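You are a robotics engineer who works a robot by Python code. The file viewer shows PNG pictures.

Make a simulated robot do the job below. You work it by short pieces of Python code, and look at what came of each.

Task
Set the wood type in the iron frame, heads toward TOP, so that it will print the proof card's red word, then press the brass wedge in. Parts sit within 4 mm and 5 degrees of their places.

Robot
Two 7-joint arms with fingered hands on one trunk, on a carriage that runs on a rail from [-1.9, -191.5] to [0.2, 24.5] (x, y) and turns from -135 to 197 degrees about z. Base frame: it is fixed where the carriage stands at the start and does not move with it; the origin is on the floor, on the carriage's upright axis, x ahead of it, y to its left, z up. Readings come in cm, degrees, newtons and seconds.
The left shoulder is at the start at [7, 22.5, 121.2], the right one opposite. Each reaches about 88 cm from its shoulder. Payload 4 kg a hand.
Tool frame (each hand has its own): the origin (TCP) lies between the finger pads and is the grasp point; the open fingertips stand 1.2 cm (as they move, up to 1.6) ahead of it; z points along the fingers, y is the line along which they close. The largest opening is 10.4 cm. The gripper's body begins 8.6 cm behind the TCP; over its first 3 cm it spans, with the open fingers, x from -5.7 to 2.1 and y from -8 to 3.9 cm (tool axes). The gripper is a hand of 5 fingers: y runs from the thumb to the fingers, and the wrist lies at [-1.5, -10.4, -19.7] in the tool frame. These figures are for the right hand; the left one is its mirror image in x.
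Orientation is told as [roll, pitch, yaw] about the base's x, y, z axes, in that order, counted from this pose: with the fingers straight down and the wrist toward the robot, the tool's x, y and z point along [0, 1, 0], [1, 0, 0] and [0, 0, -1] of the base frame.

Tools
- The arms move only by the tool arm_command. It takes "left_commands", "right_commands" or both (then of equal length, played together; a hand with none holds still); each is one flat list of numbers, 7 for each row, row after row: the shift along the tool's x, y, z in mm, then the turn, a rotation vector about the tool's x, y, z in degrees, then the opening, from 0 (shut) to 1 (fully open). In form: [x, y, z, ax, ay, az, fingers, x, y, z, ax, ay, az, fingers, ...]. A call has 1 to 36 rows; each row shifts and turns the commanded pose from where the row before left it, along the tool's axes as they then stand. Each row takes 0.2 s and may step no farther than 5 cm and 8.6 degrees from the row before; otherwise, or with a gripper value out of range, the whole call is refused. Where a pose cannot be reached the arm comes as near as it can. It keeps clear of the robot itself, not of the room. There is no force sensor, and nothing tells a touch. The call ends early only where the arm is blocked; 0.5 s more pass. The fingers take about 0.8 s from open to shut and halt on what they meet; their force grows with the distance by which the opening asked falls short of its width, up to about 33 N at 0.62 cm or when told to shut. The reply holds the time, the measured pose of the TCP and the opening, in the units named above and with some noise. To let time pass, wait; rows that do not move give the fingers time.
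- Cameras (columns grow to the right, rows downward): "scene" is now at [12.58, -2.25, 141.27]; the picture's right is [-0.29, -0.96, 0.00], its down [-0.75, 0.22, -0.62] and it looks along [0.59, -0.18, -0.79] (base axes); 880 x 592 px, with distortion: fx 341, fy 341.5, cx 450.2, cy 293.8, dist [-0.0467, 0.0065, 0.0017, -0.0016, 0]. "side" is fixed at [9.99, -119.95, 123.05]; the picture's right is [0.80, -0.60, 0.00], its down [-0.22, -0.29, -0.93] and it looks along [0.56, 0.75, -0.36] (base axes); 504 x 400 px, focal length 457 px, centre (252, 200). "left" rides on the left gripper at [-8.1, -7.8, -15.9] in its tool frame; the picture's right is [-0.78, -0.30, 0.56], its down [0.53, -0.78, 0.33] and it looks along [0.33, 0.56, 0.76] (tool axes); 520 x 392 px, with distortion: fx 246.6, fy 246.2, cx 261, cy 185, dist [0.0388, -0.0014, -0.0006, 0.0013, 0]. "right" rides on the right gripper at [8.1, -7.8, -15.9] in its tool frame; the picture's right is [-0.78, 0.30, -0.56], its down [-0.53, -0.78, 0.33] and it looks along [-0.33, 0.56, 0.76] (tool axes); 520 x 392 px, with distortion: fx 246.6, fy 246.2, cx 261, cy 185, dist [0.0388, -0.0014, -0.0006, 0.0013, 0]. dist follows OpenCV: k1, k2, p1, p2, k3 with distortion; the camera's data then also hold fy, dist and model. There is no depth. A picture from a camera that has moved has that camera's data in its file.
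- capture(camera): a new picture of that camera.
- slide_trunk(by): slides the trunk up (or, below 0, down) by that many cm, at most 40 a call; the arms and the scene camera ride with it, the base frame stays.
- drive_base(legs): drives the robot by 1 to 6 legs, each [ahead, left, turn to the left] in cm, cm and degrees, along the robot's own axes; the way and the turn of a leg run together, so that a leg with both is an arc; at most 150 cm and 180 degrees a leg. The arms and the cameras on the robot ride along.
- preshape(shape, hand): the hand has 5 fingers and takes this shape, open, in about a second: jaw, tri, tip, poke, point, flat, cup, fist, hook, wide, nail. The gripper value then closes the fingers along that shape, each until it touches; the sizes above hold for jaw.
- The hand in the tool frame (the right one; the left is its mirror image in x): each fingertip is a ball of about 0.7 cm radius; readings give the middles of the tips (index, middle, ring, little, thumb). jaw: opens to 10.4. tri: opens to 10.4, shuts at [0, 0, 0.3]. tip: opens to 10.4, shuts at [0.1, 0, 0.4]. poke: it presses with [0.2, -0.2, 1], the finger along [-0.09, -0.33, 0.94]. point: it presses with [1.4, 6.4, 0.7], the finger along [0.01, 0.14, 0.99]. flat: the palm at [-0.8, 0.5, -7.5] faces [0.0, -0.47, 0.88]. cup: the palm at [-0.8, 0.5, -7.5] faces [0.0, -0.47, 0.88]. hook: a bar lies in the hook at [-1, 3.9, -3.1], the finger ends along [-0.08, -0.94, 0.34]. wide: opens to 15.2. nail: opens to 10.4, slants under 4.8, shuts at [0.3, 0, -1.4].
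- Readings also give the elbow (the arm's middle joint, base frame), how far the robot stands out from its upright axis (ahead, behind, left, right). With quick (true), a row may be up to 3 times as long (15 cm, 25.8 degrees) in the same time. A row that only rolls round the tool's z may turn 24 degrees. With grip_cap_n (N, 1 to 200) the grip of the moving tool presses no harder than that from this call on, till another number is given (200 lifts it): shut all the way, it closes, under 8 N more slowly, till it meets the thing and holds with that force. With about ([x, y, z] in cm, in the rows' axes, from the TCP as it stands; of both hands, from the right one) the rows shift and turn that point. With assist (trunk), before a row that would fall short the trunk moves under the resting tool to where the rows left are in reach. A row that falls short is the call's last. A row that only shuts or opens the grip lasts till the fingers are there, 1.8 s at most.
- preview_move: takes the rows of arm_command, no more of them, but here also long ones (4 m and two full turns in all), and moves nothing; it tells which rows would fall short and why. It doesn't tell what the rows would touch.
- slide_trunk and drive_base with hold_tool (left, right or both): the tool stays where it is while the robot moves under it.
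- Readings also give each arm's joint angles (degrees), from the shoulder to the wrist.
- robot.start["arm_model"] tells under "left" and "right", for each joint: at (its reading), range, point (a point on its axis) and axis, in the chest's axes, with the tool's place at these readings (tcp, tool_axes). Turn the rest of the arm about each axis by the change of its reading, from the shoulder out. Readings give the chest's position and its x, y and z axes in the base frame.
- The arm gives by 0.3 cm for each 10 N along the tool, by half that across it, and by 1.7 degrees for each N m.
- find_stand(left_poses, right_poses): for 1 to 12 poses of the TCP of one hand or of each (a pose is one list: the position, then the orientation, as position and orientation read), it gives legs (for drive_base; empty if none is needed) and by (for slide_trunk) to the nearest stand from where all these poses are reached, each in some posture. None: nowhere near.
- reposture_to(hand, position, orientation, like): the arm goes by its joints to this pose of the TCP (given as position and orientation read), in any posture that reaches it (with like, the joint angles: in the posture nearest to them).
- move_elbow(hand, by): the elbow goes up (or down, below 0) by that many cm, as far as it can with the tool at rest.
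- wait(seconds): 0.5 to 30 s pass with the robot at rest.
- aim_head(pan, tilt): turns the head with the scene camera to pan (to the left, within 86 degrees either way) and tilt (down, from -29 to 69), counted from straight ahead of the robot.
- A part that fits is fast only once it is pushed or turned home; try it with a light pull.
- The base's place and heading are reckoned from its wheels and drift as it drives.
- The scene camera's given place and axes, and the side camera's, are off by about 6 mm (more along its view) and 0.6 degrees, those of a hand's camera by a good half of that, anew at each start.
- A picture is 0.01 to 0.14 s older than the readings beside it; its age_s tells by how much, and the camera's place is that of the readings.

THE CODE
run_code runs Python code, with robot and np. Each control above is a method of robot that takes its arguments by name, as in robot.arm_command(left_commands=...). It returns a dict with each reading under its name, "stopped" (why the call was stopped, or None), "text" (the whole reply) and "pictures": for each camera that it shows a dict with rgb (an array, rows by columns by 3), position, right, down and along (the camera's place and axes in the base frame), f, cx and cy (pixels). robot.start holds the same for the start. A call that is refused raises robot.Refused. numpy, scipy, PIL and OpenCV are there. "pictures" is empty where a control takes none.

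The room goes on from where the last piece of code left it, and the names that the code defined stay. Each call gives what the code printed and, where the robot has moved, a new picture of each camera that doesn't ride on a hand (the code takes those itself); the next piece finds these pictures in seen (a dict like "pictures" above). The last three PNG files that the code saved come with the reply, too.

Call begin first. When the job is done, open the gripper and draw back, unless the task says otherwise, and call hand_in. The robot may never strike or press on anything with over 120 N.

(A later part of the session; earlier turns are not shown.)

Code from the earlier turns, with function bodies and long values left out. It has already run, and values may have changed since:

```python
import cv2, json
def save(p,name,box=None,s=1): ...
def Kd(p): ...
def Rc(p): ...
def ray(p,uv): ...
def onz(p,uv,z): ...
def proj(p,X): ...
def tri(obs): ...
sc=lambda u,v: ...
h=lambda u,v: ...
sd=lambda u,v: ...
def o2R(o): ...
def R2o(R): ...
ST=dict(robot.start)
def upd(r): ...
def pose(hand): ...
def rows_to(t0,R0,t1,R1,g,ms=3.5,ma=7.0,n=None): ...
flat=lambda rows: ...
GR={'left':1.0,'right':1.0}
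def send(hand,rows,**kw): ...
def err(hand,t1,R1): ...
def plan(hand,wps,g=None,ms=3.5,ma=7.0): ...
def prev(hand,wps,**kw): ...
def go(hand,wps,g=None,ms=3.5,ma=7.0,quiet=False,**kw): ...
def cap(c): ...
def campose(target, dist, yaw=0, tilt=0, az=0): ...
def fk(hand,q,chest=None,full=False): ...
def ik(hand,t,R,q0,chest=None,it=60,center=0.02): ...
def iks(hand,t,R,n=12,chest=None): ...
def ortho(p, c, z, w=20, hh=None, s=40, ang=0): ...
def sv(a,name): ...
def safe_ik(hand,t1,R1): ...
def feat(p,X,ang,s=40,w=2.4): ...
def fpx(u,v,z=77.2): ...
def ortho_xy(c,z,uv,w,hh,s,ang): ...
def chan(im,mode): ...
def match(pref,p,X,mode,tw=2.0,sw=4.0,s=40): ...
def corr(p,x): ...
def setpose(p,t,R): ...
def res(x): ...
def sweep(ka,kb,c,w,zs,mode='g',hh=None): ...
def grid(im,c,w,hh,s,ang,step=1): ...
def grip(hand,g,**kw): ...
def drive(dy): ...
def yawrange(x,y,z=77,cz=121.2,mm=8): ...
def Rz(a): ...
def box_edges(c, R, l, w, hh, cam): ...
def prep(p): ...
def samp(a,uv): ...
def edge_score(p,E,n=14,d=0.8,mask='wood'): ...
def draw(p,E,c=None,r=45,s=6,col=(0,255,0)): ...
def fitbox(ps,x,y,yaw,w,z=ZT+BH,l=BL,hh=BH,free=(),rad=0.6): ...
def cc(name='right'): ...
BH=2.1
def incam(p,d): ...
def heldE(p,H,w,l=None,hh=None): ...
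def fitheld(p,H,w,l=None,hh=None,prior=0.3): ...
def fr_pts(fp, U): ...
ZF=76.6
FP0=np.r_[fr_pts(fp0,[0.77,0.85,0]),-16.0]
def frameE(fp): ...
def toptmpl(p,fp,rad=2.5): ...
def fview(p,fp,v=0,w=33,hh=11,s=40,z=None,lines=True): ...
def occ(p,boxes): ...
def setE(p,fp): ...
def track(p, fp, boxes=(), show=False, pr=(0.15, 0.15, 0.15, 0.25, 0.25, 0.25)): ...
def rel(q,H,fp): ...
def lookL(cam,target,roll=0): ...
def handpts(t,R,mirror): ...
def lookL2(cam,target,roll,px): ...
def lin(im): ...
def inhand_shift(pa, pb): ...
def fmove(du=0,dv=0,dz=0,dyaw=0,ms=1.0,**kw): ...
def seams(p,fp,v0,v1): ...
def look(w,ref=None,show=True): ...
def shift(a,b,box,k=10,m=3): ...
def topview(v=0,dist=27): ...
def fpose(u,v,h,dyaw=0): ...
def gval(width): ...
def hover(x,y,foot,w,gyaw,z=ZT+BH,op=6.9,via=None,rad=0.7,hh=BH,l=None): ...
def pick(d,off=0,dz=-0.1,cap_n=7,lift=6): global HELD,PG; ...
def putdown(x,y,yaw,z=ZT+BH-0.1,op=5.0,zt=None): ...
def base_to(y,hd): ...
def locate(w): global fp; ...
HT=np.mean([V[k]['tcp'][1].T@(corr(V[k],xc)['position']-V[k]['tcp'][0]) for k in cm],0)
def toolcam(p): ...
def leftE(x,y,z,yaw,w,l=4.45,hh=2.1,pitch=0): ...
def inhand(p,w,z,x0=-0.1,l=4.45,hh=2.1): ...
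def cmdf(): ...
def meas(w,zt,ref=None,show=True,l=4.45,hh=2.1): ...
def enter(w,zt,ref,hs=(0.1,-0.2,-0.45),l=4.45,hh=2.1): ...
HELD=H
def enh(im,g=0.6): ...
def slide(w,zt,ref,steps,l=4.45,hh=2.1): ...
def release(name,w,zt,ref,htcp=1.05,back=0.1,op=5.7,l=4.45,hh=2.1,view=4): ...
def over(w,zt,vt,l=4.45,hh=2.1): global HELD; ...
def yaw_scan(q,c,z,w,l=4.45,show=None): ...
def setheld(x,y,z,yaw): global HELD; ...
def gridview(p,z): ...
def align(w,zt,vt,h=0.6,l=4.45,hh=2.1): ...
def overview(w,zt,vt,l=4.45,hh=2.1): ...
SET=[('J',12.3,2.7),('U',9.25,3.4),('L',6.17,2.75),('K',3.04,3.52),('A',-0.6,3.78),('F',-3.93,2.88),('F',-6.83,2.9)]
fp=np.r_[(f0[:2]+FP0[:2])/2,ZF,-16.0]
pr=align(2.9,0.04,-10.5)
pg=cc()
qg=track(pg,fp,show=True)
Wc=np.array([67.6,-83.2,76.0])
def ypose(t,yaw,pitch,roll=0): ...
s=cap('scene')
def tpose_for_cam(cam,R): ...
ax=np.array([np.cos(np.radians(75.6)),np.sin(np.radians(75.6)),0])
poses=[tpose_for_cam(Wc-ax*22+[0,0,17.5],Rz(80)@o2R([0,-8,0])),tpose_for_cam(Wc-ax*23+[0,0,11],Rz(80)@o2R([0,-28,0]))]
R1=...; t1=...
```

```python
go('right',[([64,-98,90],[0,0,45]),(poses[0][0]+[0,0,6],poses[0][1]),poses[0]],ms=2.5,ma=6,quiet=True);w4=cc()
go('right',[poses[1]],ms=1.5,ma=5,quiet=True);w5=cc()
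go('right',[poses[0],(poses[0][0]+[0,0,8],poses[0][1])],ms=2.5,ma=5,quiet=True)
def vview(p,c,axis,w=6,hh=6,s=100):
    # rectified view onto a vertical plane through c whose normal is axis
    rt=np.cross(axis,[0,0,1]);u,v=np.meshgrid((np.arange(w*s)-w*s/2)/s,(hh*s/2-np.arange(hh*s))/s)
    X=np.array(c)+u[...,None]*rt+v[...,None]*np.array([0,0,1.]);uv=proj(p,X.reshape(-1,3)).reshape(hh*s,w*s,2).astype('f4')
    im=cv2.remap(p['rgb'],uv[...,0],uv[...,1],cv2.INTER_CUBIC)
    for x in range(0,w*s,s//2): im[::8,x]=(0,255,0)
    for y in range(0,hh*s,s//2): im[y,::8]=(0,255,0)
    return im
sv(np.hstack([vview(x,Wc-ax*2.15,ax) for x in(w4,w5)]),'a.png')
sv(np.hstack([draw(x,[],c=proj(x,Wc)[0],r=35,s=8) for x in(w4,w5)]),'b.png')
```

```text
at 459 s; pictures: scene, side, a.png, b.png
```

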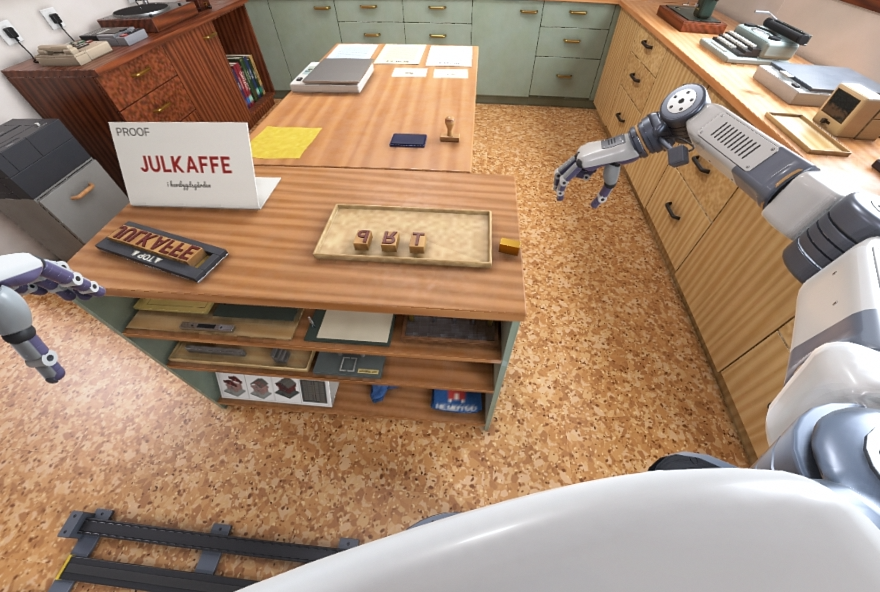

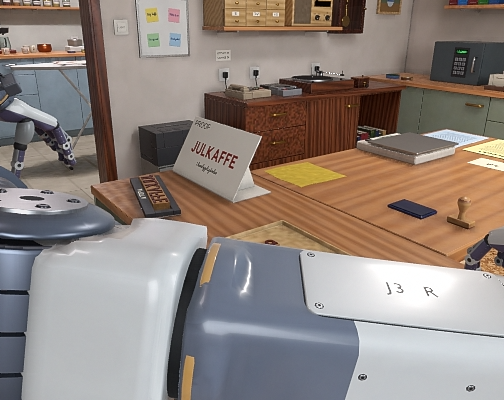

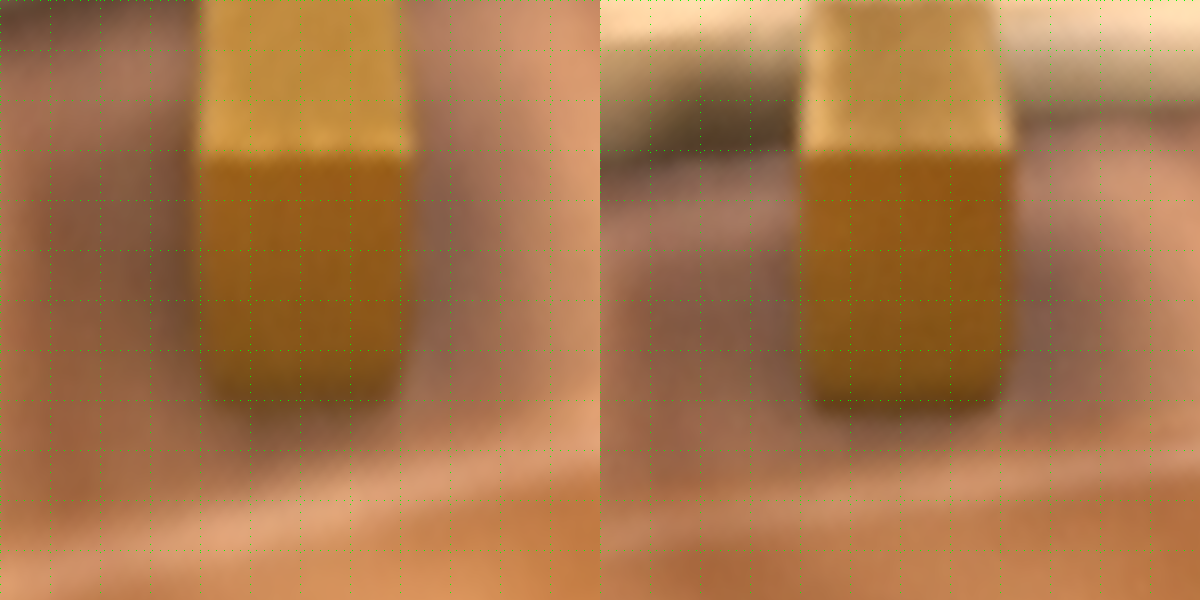

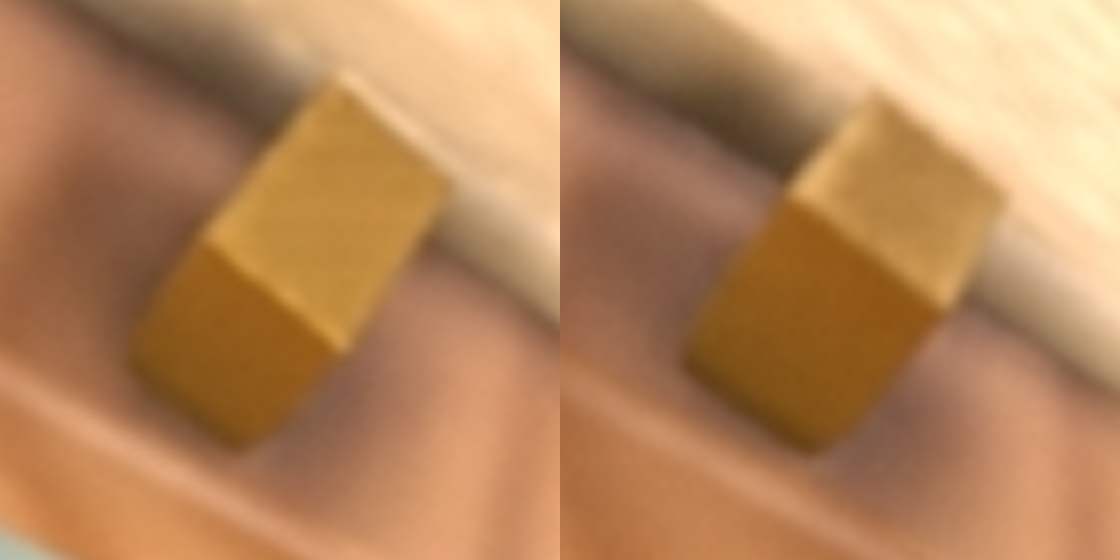

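```python
WZ=77.52;WH=2.57;WW=2.2;WL=4.35
go('right',[([66,-90,88],[0,0,40])],quiet=True)
dW=hover(67.6,-83.2,75.6,WW,-14.4,z=WZ,op=5.0,hh=WH,l=WL,rad=0.6)
```

```text
{'x': 67.654, 'y': -83.158, 'yaw': 77.539, 'w': 2.2, 'z': 77.52, 'l': 4.35, 'hh': 2.57} {'x': 67.579, 'y': -83.089, 'yaw': 77.478, 'w': 2.2, 'z': 77.52, 'l': 4.35, 'hh': 2.57} [78.0, 51.4, -87.4, 98.9, 44.3, -79.7, 85.4]
at 464 s; pictures: scene, side, hover.png
```

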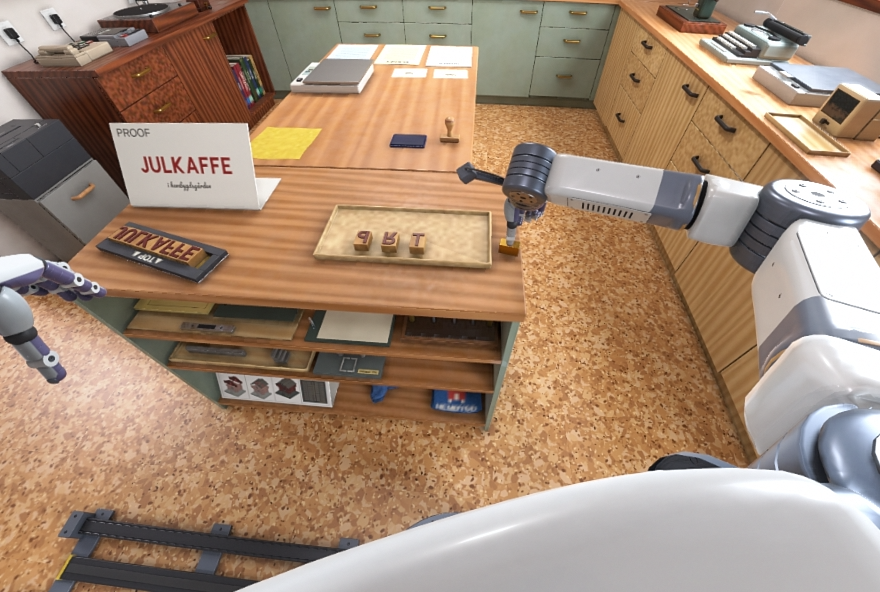

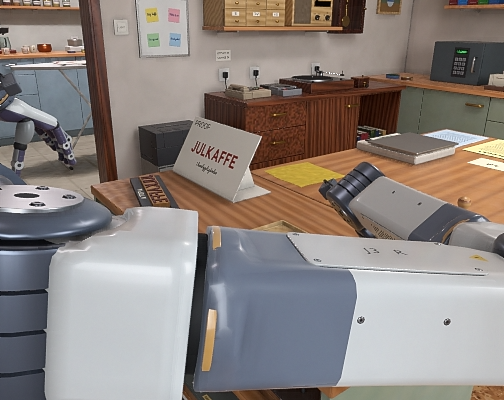

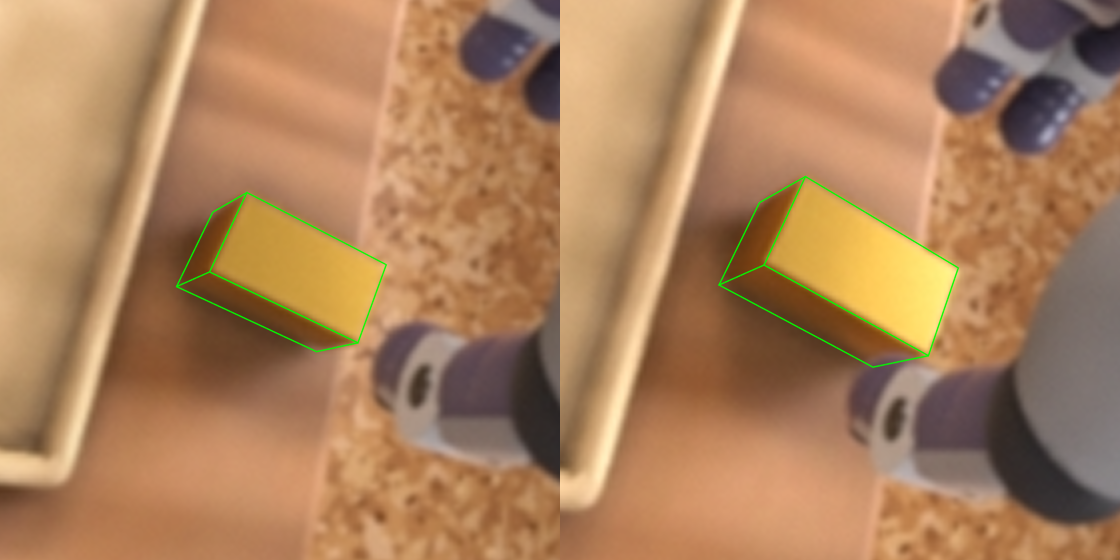

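```python
gy=pick(dW,off=-90,dz=-0.55,cap_n=13,lift=5)
```

```text
grip 1.8 [[0.96, 1.43, 0.43], [-0.94, 1.41, 0.25], [0.0, -1.82, 0.31]] {'x': 67.601, 'y': -83.047, 'yaw': 78.558, 'w': 2.2, 'z': 77.52, 'l': 4.35, 'hh': 2.57}
incam [ 0.13  3.13 18.44] shift [0.0, 0.2, 0.99, 0.0, -0.7, 0.99] 1.45
at 470 s; pictures: scene, side, pick.png
```

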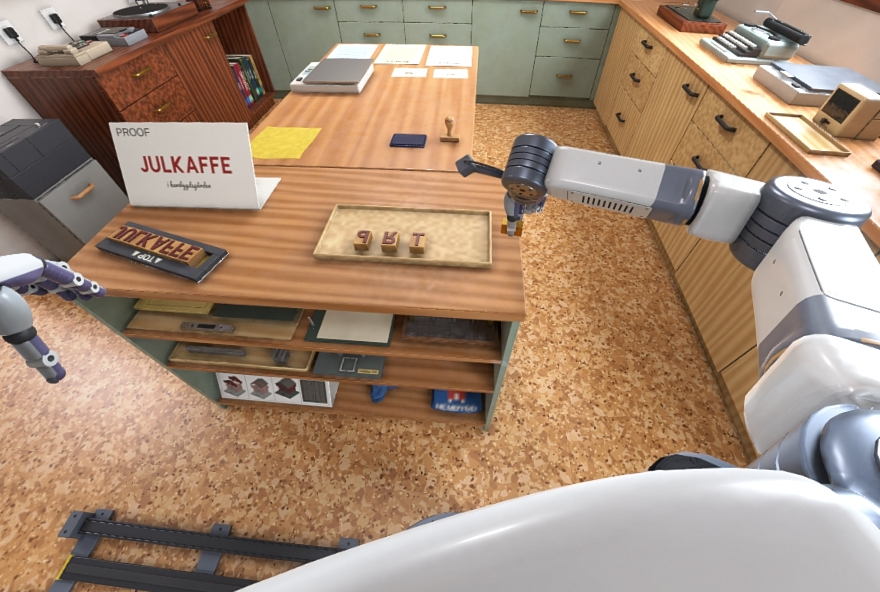

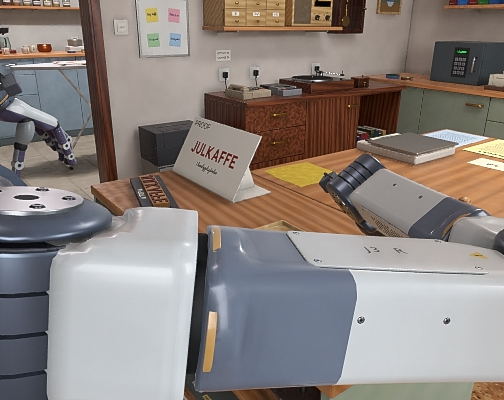

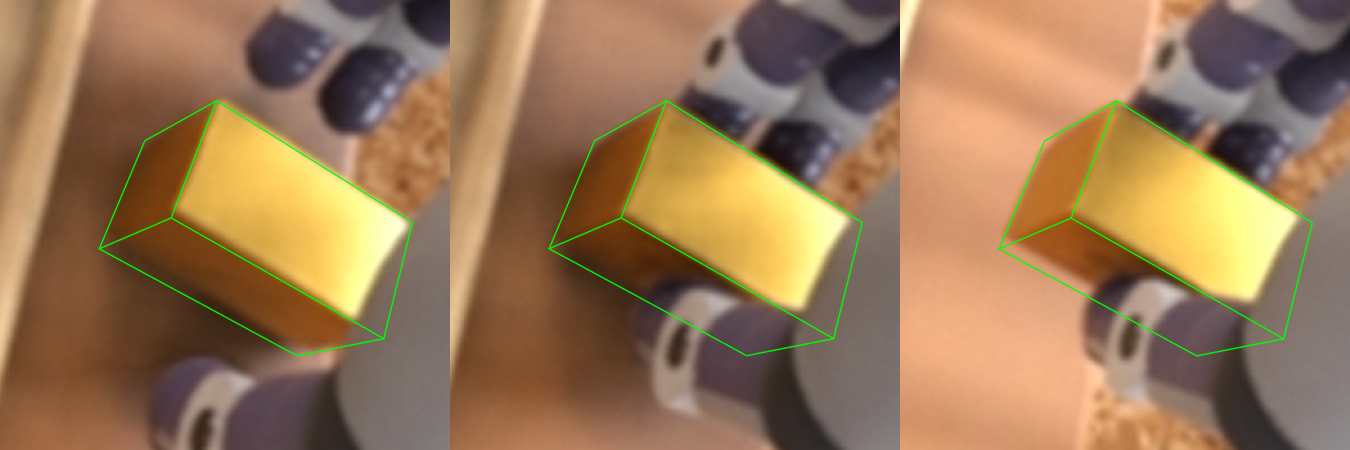

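```python
go('right',[([61,-77,85],[0,0,10])],ms=2,ma=5,quiet=True)
base_to(-4,0)
print(inhand_shift(PG,cc()),ST['right_opening'])
go('right',[([60,-31,83],[0,0,20])],ms=2,ma=5,quiet=True)
p=putdown(61,-32,74,z=WZ-0.55,op=4.6)
dW2,im=fitbox(p,61,-32,-16,WW,z=WZ,l=WL,hh=WH);print(dW2);sv(im[0],'a.png')
r=upd(robot.preshape(shape='tip',hand='right'));GR['right']=1.0
dW=hover(dW2['x'],dW2['y'],dW2['yaw'],WW,dW2['yaw'],z=WZ,op=6.4,hh=WH,l=WL,rad=0.5)
print(ST['right_fingertips'])
```

```text
base [-0.09, -4.02, -0.3] R [57.64, -26.42, 84.9] [-0.1, -0.2, -10.2] L [45.18, 30.72, 96.23]
[0.2, 0.8, 0.99, -0.1, -0.7, 0.99] 1.5
{'x': 61.02, 'y': -32.346, 'yaw': -17.283, 'w': 2.2, 'z': 77.52, 'l': 4.35, 'hh': 2.57}
{'x': 61.051, 'y': -32.267, 'yaw': -17.445, 'w': 2.2, 'z': 77.52, 'l': 4.35, 'hh': 2.57} {'x': 61.1, 'y': -32.264, 'yaw': -17.372, 'w': 2.2, 'z': 77.52, 'l': 4.35, 'hh': 2.57} [79.9, 53.8, -90.3, 101.9, 46.4, -69.7, 74.3]
[[0.03, 3.92, 0.41], [-0.93, -0.39, -4.76], [-2.51, -0.7, -5.53], [-3.55, -0.85, -6.19], [0.07, -4.0, 0.29]]
at 493 s; pictures: scene, side, a.png, hover.png
```

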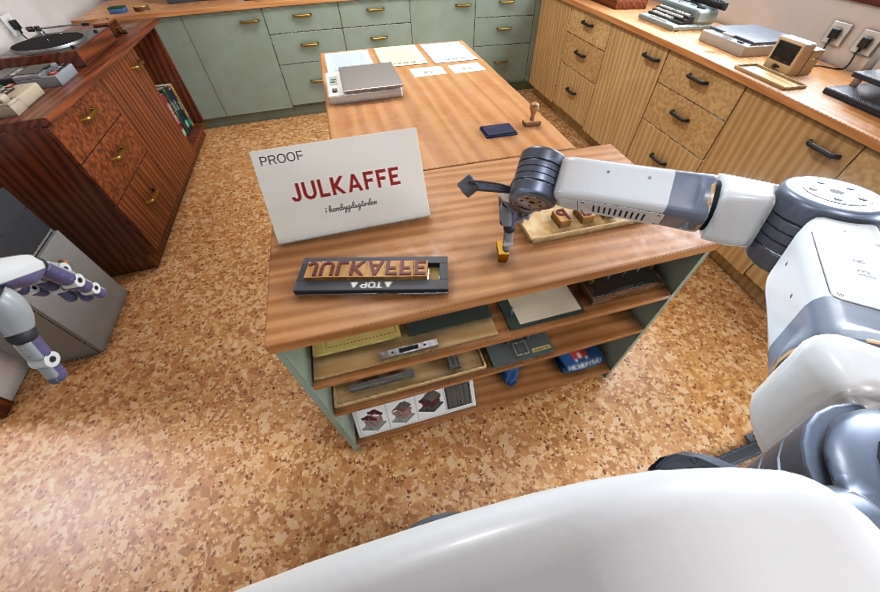

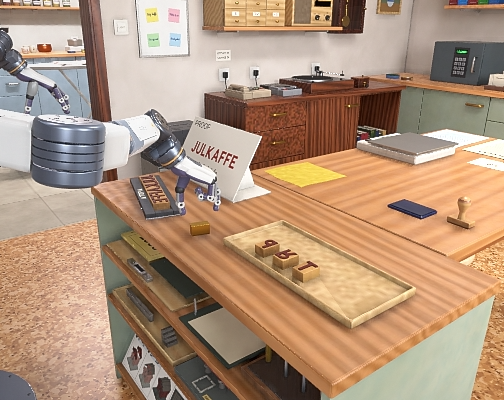

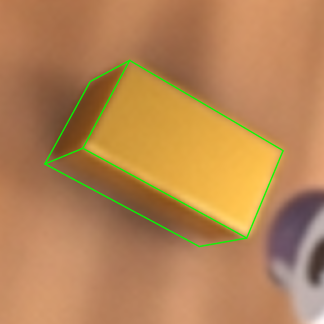

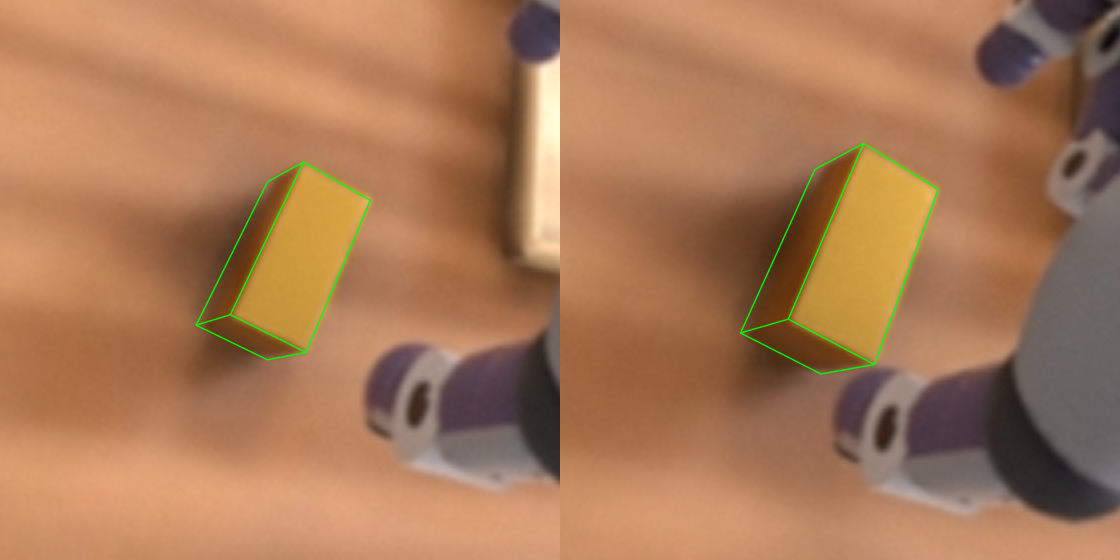

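```python
d=dict(dW);off=Rz(dW['yaw'])@np.array([0,0.1,0]);d['x']+=off[0];d['y']+=off[1]
gy=pick(d,dz=-0.2,cap_n=10,lift=6)
```

```text
grip 3.99 [[-0.01, 2.58, 0.4], [-0.92, -0.36, -5.38], [0.01, -2.76, 0.31]] {'x': 61.009, 'y': -32.531, 'yaw': -16.57, 'w': 2.2, 'z': 77.52, 'l': 4.35, 'hh': 2.57}
incam [ 0.06  3.37 19.25] shift [-0.5, 0.1, 0.97, -0.1, 0.6, 0.99] 3.91
at 499 s; pictures: scene, side, pick.png
```

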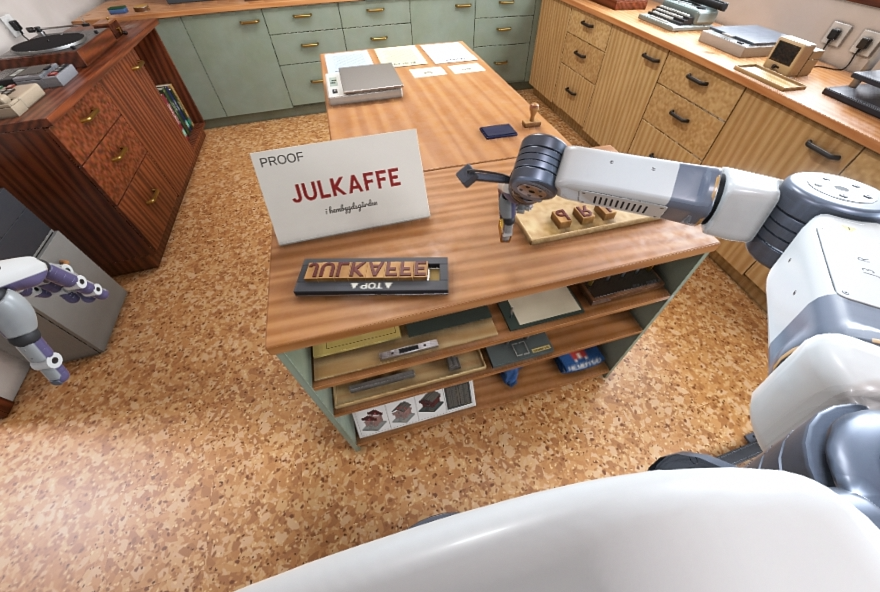

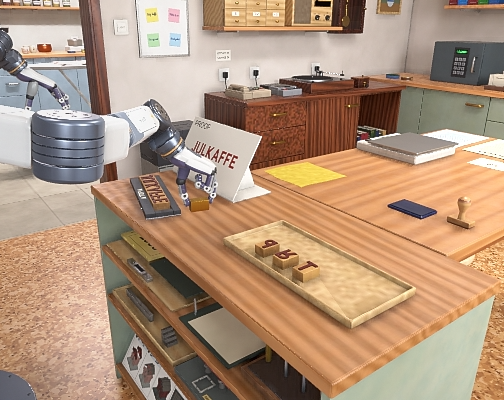

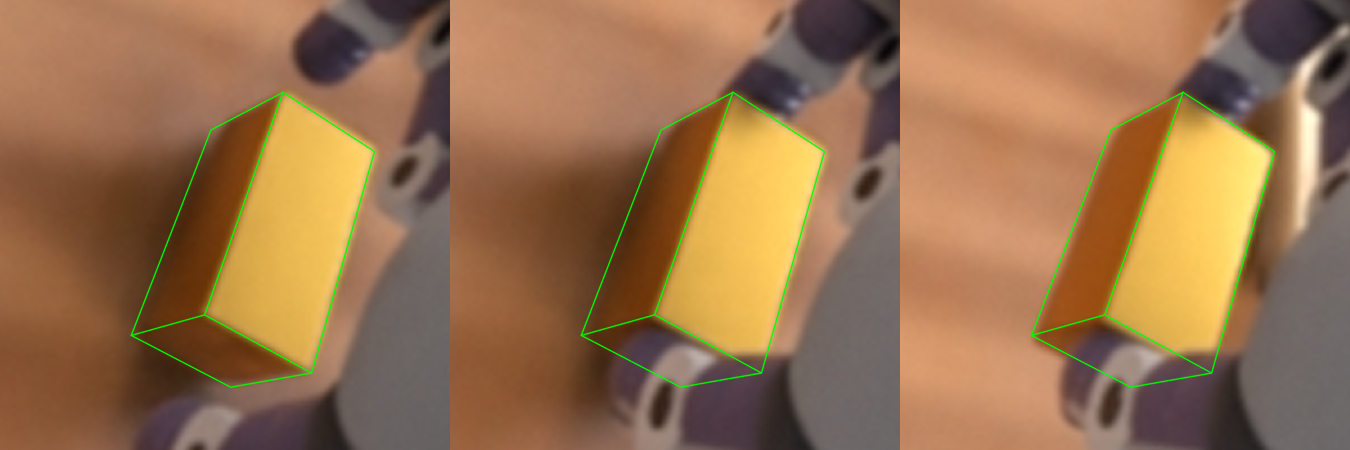

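```python
go('right',[([58,-22,85],[0,0,-16])],ms=2,ma=5,quiet=True);p=cc()
f0,s=toptmpl(p,FP0);print(f0,s)
if s>0.85: fp=np.r_[(f0[:2]+FP0[:2])/2,ZF,-16.0]
go('right',[fpose(0,-12.5,7),fpose(0,-12.5,5.0)],ms=1.5,quiet=True);p=cc()
print(ST['right_fingertips'],inhand_shift(PG,p))
qq=toolcam(p);print('from grasp',qq['position']+Rc(qq)@HELD[0])
for z in(0.0,0.2):
    dd,im=fitbox(toolcam(p),0.05,-0.1,0,WW,z=z,l=WL,hh=2.0,rad=0.36);print(dd)
sv(np.hstack([gridview(p,0.1)[:450],draw(toolcam(p),box_edges(np.array([dd['x'],dd['y'],0.2]),Rz(dd['yaw']),WL,WW,WH,qq['position']),r=45,s=5)]),'a.png')
```

```text
[ 62.69  -4.31  76.6  -16.  ] 0.19683539867401123
[[0.01, 2.51, 0.44], [-0.85, -0.3, -5.95], [-2.53, -0.45, -6.52], [-3.6, -0.65, -7.07], [0.11, -2.72, 0.25]] [-0.1, 0.0, 0.93, -0.5, -0.4, 0.98]
from grasp [ 0.17 -0.32  0.1 ]
{'x': 0.185, 'y': -0.319, 'yaw': 0.313, 'w': 2.2, 'z': 0.0, 'l': 4.35, 'hh': 2.0}
{'x': 0.074, 'y': -0.221, 'yaw': -0.247, 'w': 2.2, 'z': 0.2, 'l': 4.35, 'hh': 2.0}
at 503 s; pictures: scene, side, a.png
```

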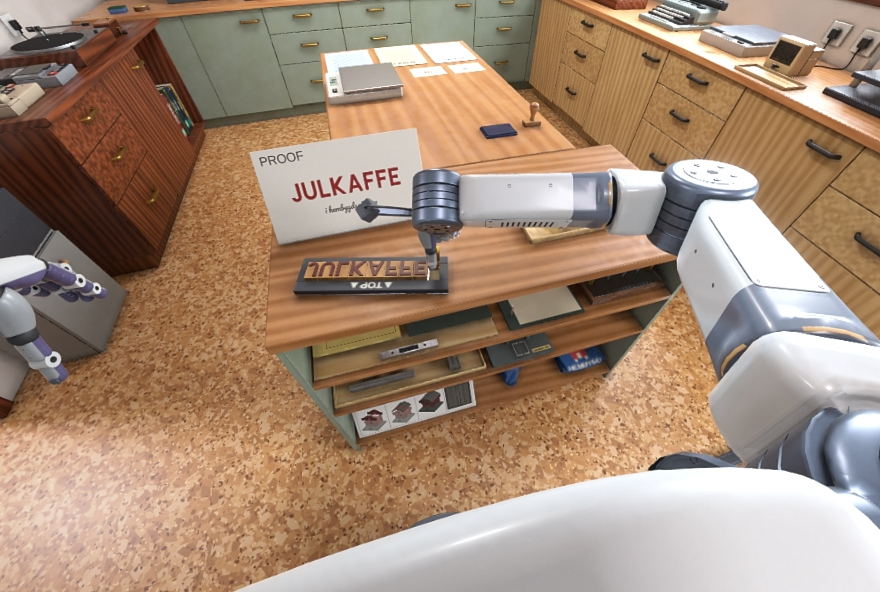

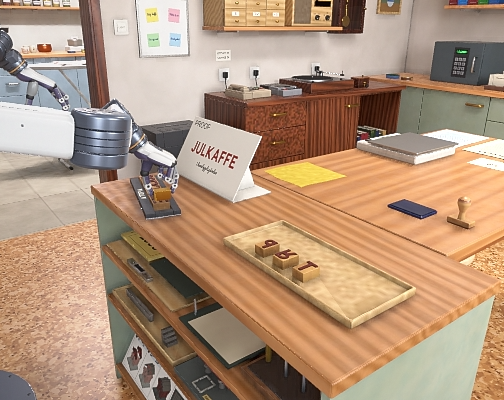

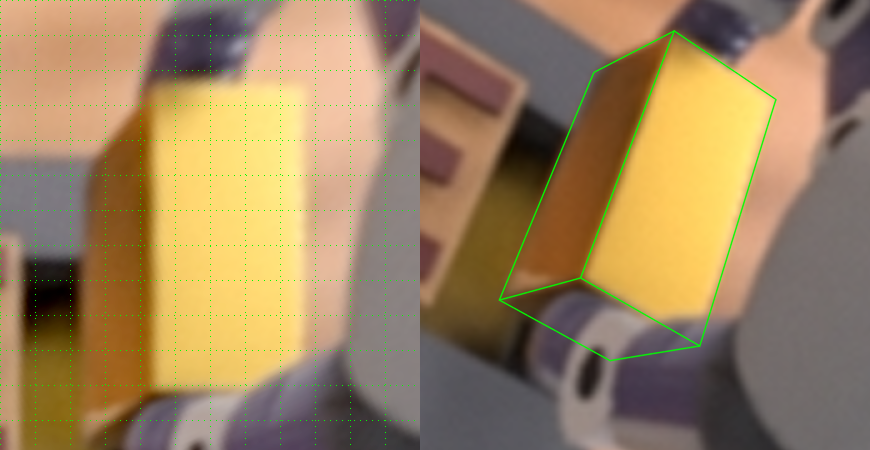

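```python
SET.append(('E',-9.8,3.0)) if SET[-1][0]!='E' else SET.__setitem__(-1,('E',-9.8,3.0))
setheld(0.07,-0.22,0.2,0.0)
def meas(w,zt,ref=None,show=True,l=4.45,hh=2.1):
    global QL
    p=cc();q=track(p,fp,[heldE(p,HELD,w,l,hh)]);b,ang=rel(q,HELD,fp);a,_=rel(p,HELD,fp);QL=q
    b[2]+=BH-hh;a[2]+=BH-hh
    hc=cmdf()[2]+zt-hh;dh=b[2]-hc
    us=b[0]+0.47*dh;vs=b[1]-0.45*dh
    if show: print('cmd',cmdf(),'hc %.2f u* %.2f v* %.2f yaw %.1f'%(hc,us,vs,ang[2]),'trk',b,'raw',a,inhand_shift(ref,p) if ref is not None else '')
    return p,us,vs,ang[2]
pr=align(WW,0.2,-12.45,h=1.3,l=WL,hh=WH)
def gv(q,z,v=-11.5):
    im=enh(fview(q,fp,v=v,w=9,hh=9,s=70,z=z),0.8).copy()
    for x in range(0,630,35): im[::8,x]=(0,255,255)
    return im
sv(np.hstack([gv(QL,77.5),gv(QL,76.6)]),'a.png')
```

```text
cmd [  0.   -12.45   3.67] hc 1.30 u* 0.08 v* -12.51 yaw 0.1 trk [  0.19 -12.61   1.07] raw [  0.09 -12.71   1.32] 
cmd [ -0.15 -12.45   3.67] hc 1.30 u* -0.12 v* -12.54 yaw -0.0 trk [ -0.03 -12.63   1.11] raw [  0.02 -12.73   1.27] 
cmd [ -0.1  -12.45   3.67] hc 1.30 u* -0.14 v* -12.49 yaw 0.1 trk [ -0.01 -12.61   1.02] raw [  0.01 -12.72   1.26] 
cmd [ -0.03 -12.45   3.67] hc 1.30 u* -0.13 v* -12.52 yaw 0.0 trk [ -0.04 -12.61   1.11] raw [  0.01 -12.71   1.27] 
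cmd [  0.03 -12.45   3.67] hc 1.30 u* -0.03 v* -12.54 yaw 0.0 trk [  0.06 -12.62   1.13] raw [  0.01 -12.55   1.4 ]
at 505 s; pictures: scene, side, a.png
```

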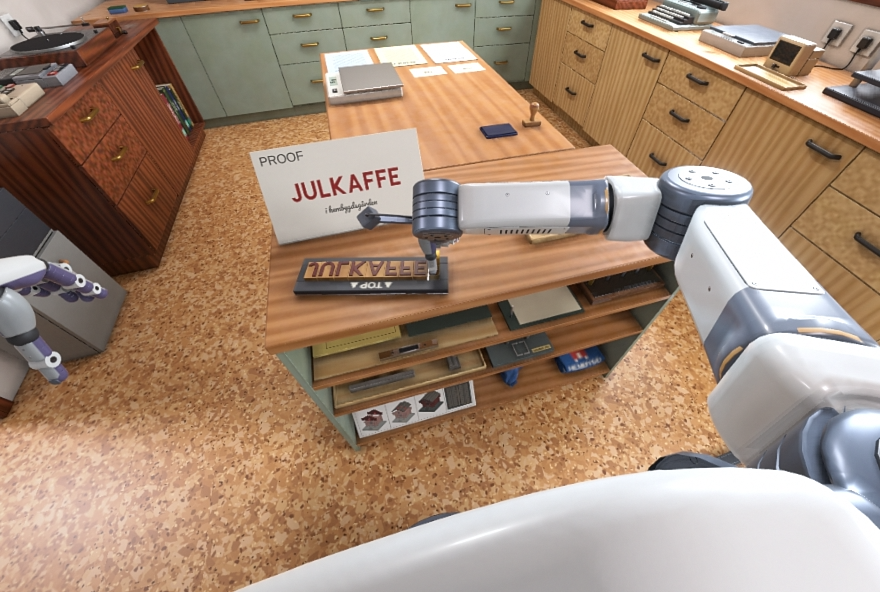

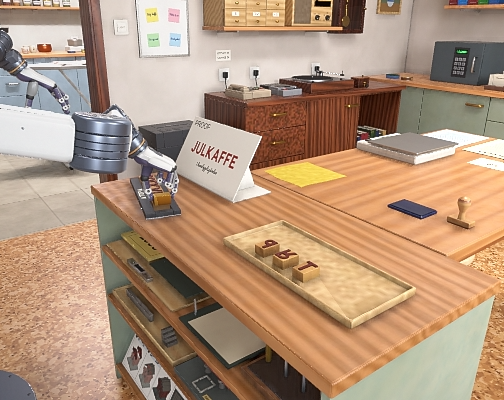

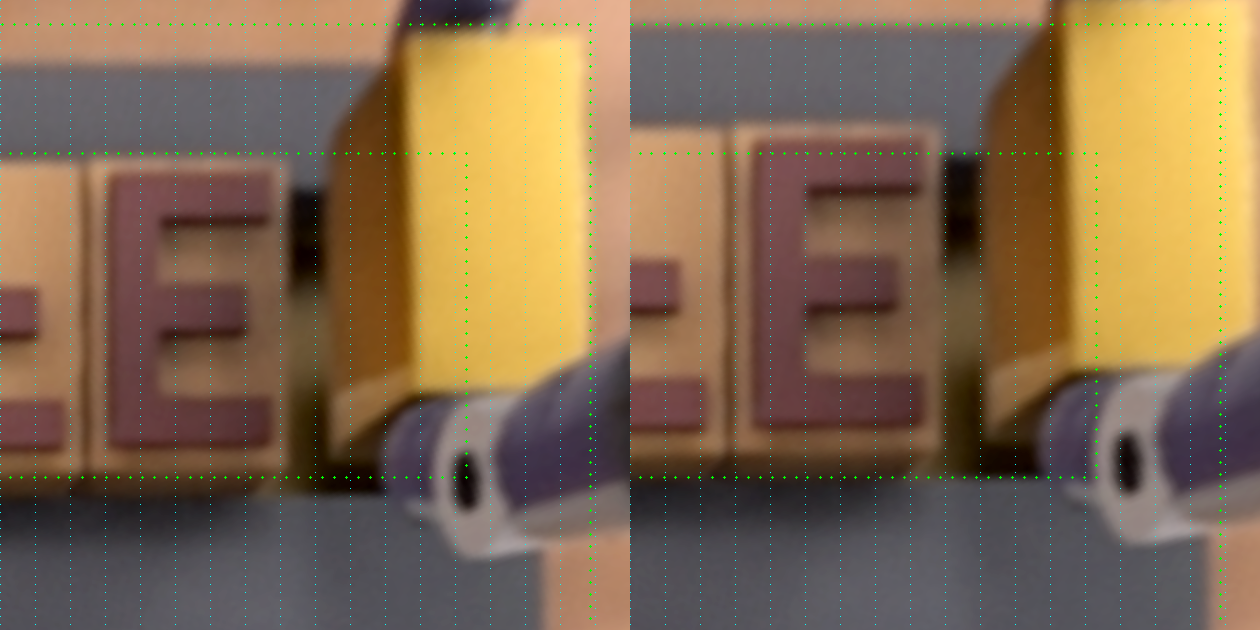

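```python
p=cc();print(ST['right_orientation'],ST['right_fingertips'])
dd,im=fitbox(toolcam(p),0.05,-0.2,0,WW,z=0.2,l=WL,hh=2.0,rad=0.24);print(dd,yaw_scan(toolcam(p),[0.05,-0.2],0.2,WW))
a=gridview(p,0.2)
fmove(dv=0.3,du=-0.04,dyaw=-1.2,quiet=True);pr,us,vs,yw=meas(WW,0.2,l=WL,hh=WH)
sv(np.hstack([np.vstack([a,np.zeros((140,420,3),'u1')]),gv(QL,77.5)]),'a.png')
```

```text
[0.0, 0.2, -16.0] [[0.01, 2.51, 0.44], [-0.85, -0.3, -5.95], [-2.53, -0.45, -6.52], [-3.6, -0.65, -7.07], [-0.08, -2.81, 0.27]]
{'x': 0.086, 'y': -0.243, 'yaw': 0.476, 'w': 2.2, 'z': 0.2, 'l': 4.35, 'hh': 2.0} 1.75
cmd [ -0.01 -12.15   3.67] hc 1.30 u* -0.04 v* -12.16 yaw -1.6 trk [  0.07 -12.27   1.07] raw [  0.09 -12.27   1.22]
at 506 s; pictures: scene, side, a.png
```

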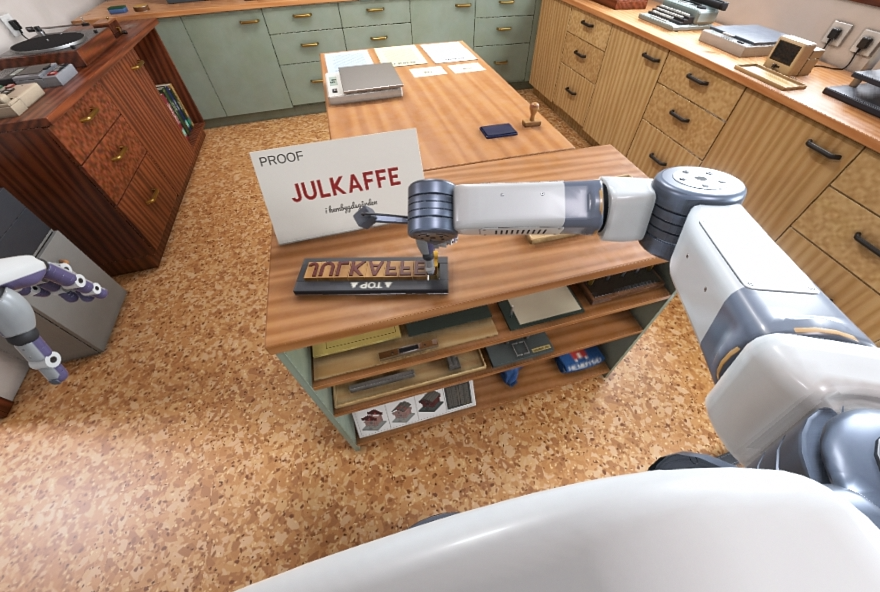

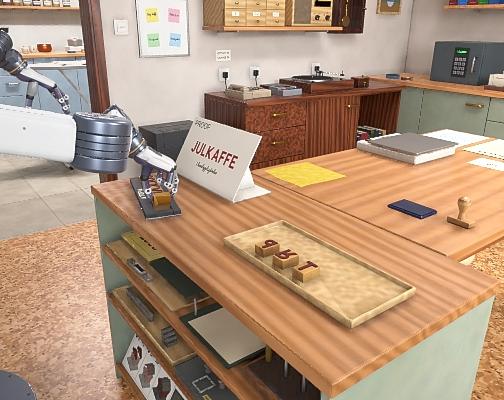

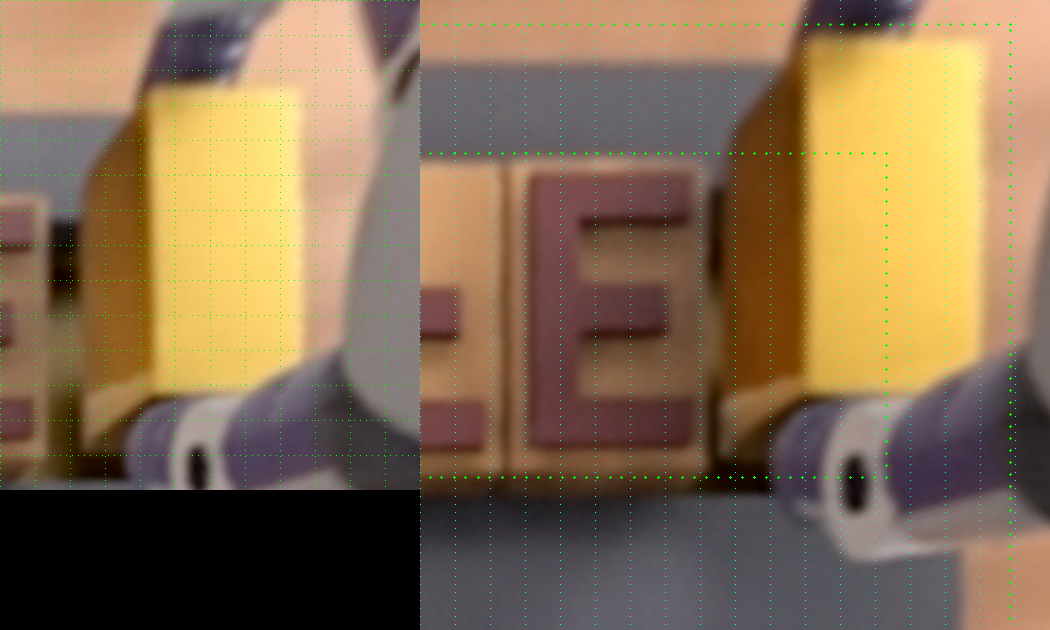

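```python
setheld(0.08,-0.23,0.2,1.5)
def topshift(pa,pb):
    return [shift(pa,pb,b,m=5) for b in((250,196,280,216),(232,230,256,250))]
ims=[]
fmove(dv=-0.05,quiet=True)
for h_ in(0.7,0.2,-0.2,-0.55):
    fmove(dz=h_+WH-0.2-cmdf()[2],ms=0.25,quiet=True);p,us,vs,yw=meas(WW,0.2,l=WL,hh=WH);sh=topshift(pr,p);print('   ',sh)
    ims.append(enh(draw(p,heldE(p,HELD,WW,WL,WH),c=(244,228),r=48,s=3.6)))
    if max(np.hypot(*sh[0][:2]),np.hypot(*sh[1][:2]))>2.2: print('SHIFT');break
sv(np.hstack(ims),'a.png')
```

```text
cmd [ -0.01 -12.2    3.07] hc 0.70 u* 0.02 v* -12.18 yaw 0.0 trk [  0.16 -12.32   0.4 ] raw [  0.09 -12.38   0.63] 
    [(0.0, -0.09999999999999964, 0.99), (0.09999999999999964, -0.5, 1.0)]
cmd [ -0.01 -12.2    2.57] hc 0.20 u* -0.06 v* -12.19 yaw 0.2 trk [  0.12 -12.37  -0.19] raw [  0.02 -12.47   0.08] 
    [(-0.2999999999999998, -0.09999999999999964, 0.95), (1.0999999999999996, -3.1, 0.99)]
SHIFT
at 508 s; pictures: scene, side, a.png
```

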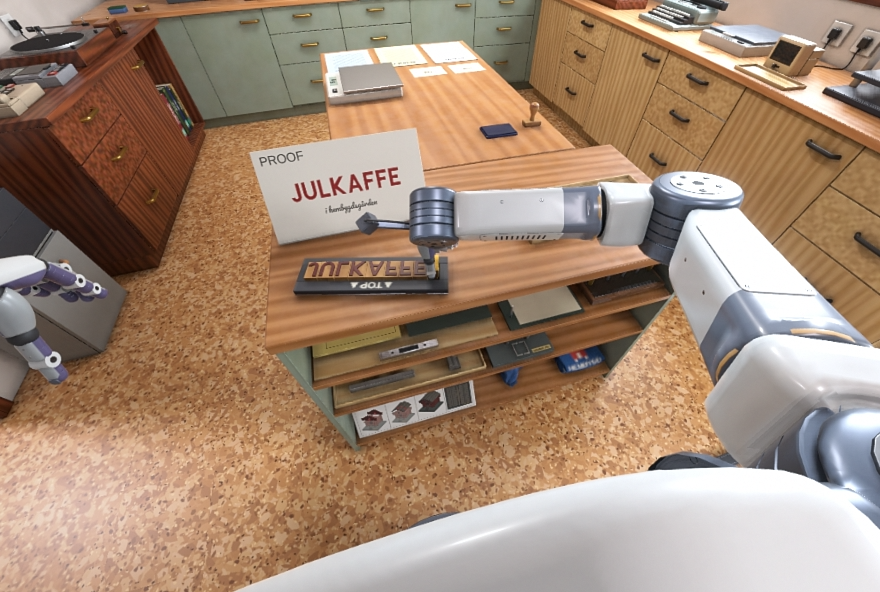

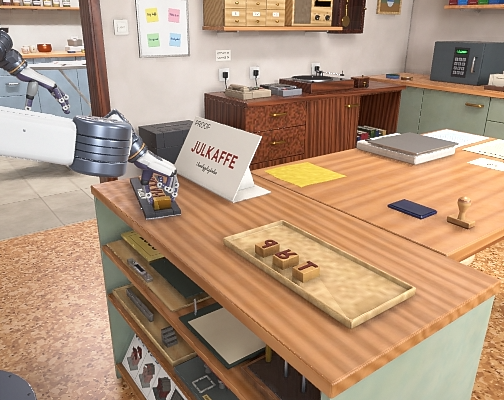

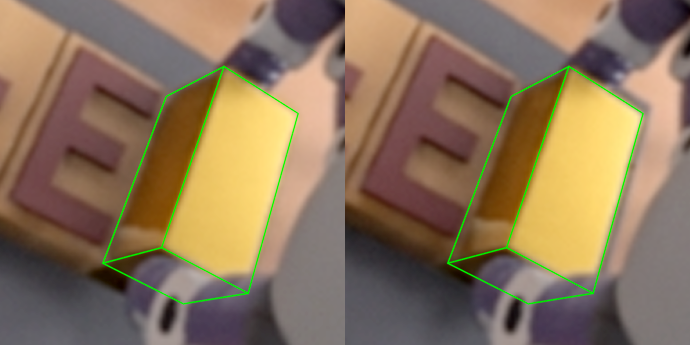

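```python
ims=[]
for h_ in(-0.15,-0.5):
    fmove(dz=h_+WH-0.2-cmdf()[2],ms=0.2,quiet=True);p,us,vs,yw=meas(WW,0.2,l=WL,hh=WH);print('   ',topshift(pr,p),ST['right_position'],ST['right_fingertips'][0],ST['right_fingertips'][4])
    ims.append(enh(draw(p,heldE(p,HELD,WW,WL,WH),c=(244,228),r=48,s=6)))
sv(np.hstack(ims),'a.png')
```

```text
cmd [ -0.01 -12.2    2.22] hc -0.15 u* -0.05 v* -12.29 yaw -0.0 trk [  0.08 -12.41  -0.43] raw [ -0.05 -12.38  -0.27] 
    [(-0.40000000000000036, -0.20000000000000018, 0.93), (1.4000000000000004, -3.8, 0.98)] [59.32, -16.08, 78.7] [0.01, 2.51, 0.44] [-0.08, -2.81, 0.27]
cmd [ -0.01 -12.2    1.87] hc -0.50 u* -0.01 v* -12.24 yaw -0.1 trk [  0.1  -12.34  -0.74] raw [ -0.07 -12.43  -0.66] 
    [(-0.5, 0.20000000000000018, 0.92), (1.5999999999999996, -4.3, 0.97)] [59.3, -15.99, 78.37] [0.07, 2.55, 0.4] [-0.08, -2.81, 0.27]
at 509 s; pictures: scene, side, a.png
```

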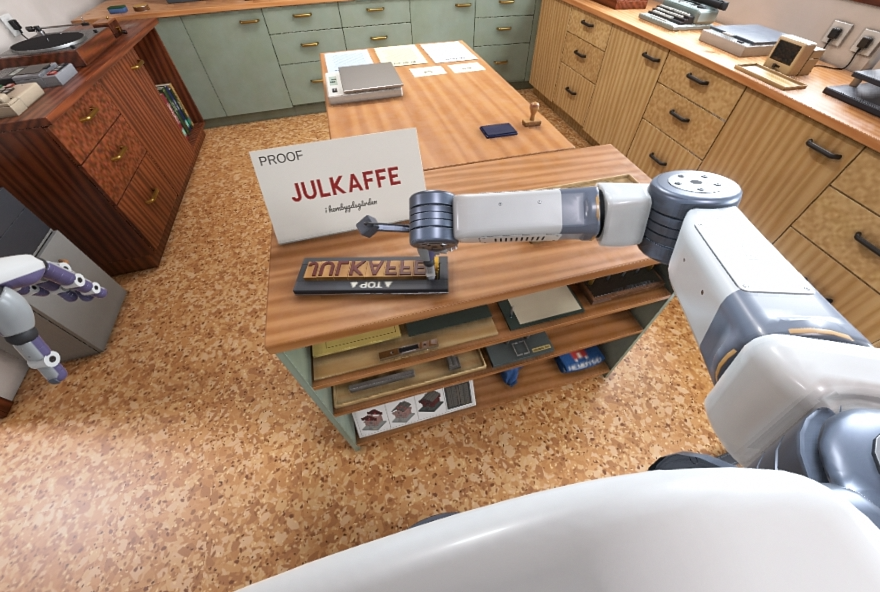

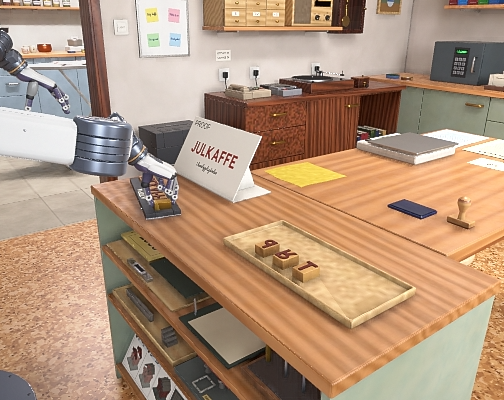

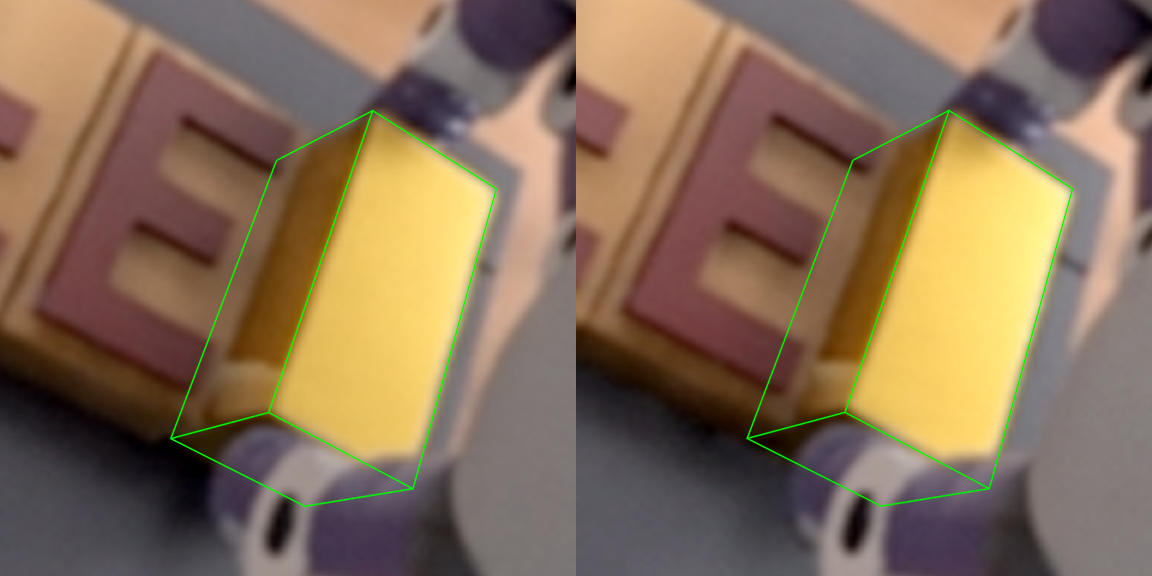

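```python
ims=[];pp=p
for h_ in(-0.8,-1.05):
    fmove(dz=h_+WH-0.2-cmdf()[2],ms=0.15,quiet=True);p,us,vs,yw=meas(WW,0.2,l=WL,hh=WH);print('   ',shift(pp,p,(205,195,235,225),m=8),ST['right_position'],ST['right_fingertips'][0],ST['right_fingertips'][4]);pp=p
    ims.append(enh(draw(p,heldE(p,HELD,WW,WL,WH),c=(244,228),r=48,s=6)))
sv(np.hstack(ims),'a.png')
```

```text
cmd [ -0.01 -12.2    1.57] hc -0.80 u* -0.04 v* -12.30 yaw -0.0 trk [  0.11 -12.44  -1.12] raw [  0.04 -12.47  -0.88] 
    (0.8000000000000007, -2.0, 0.98) [59.42, -16.13, 78.05] [0.07, 2.55, 0.4] [-0.08, -2.81, 0.27]
cmd [ -0.01 -12.2    1.32] hc -1.05 u* 0.00 v* -12.42 yaw -0.1 trk [  0.01 -12.43  -1.07] raw [  0.   -12.49  -0.88] 
    (0.5999999999999996, -0.5, 0.99) [59.38, -16.1, 78.03] [0.07, 2.55, 0.4] [-0.08, -2.81, 0.27]
at 511 s; pictures: scene, side, a.png
```

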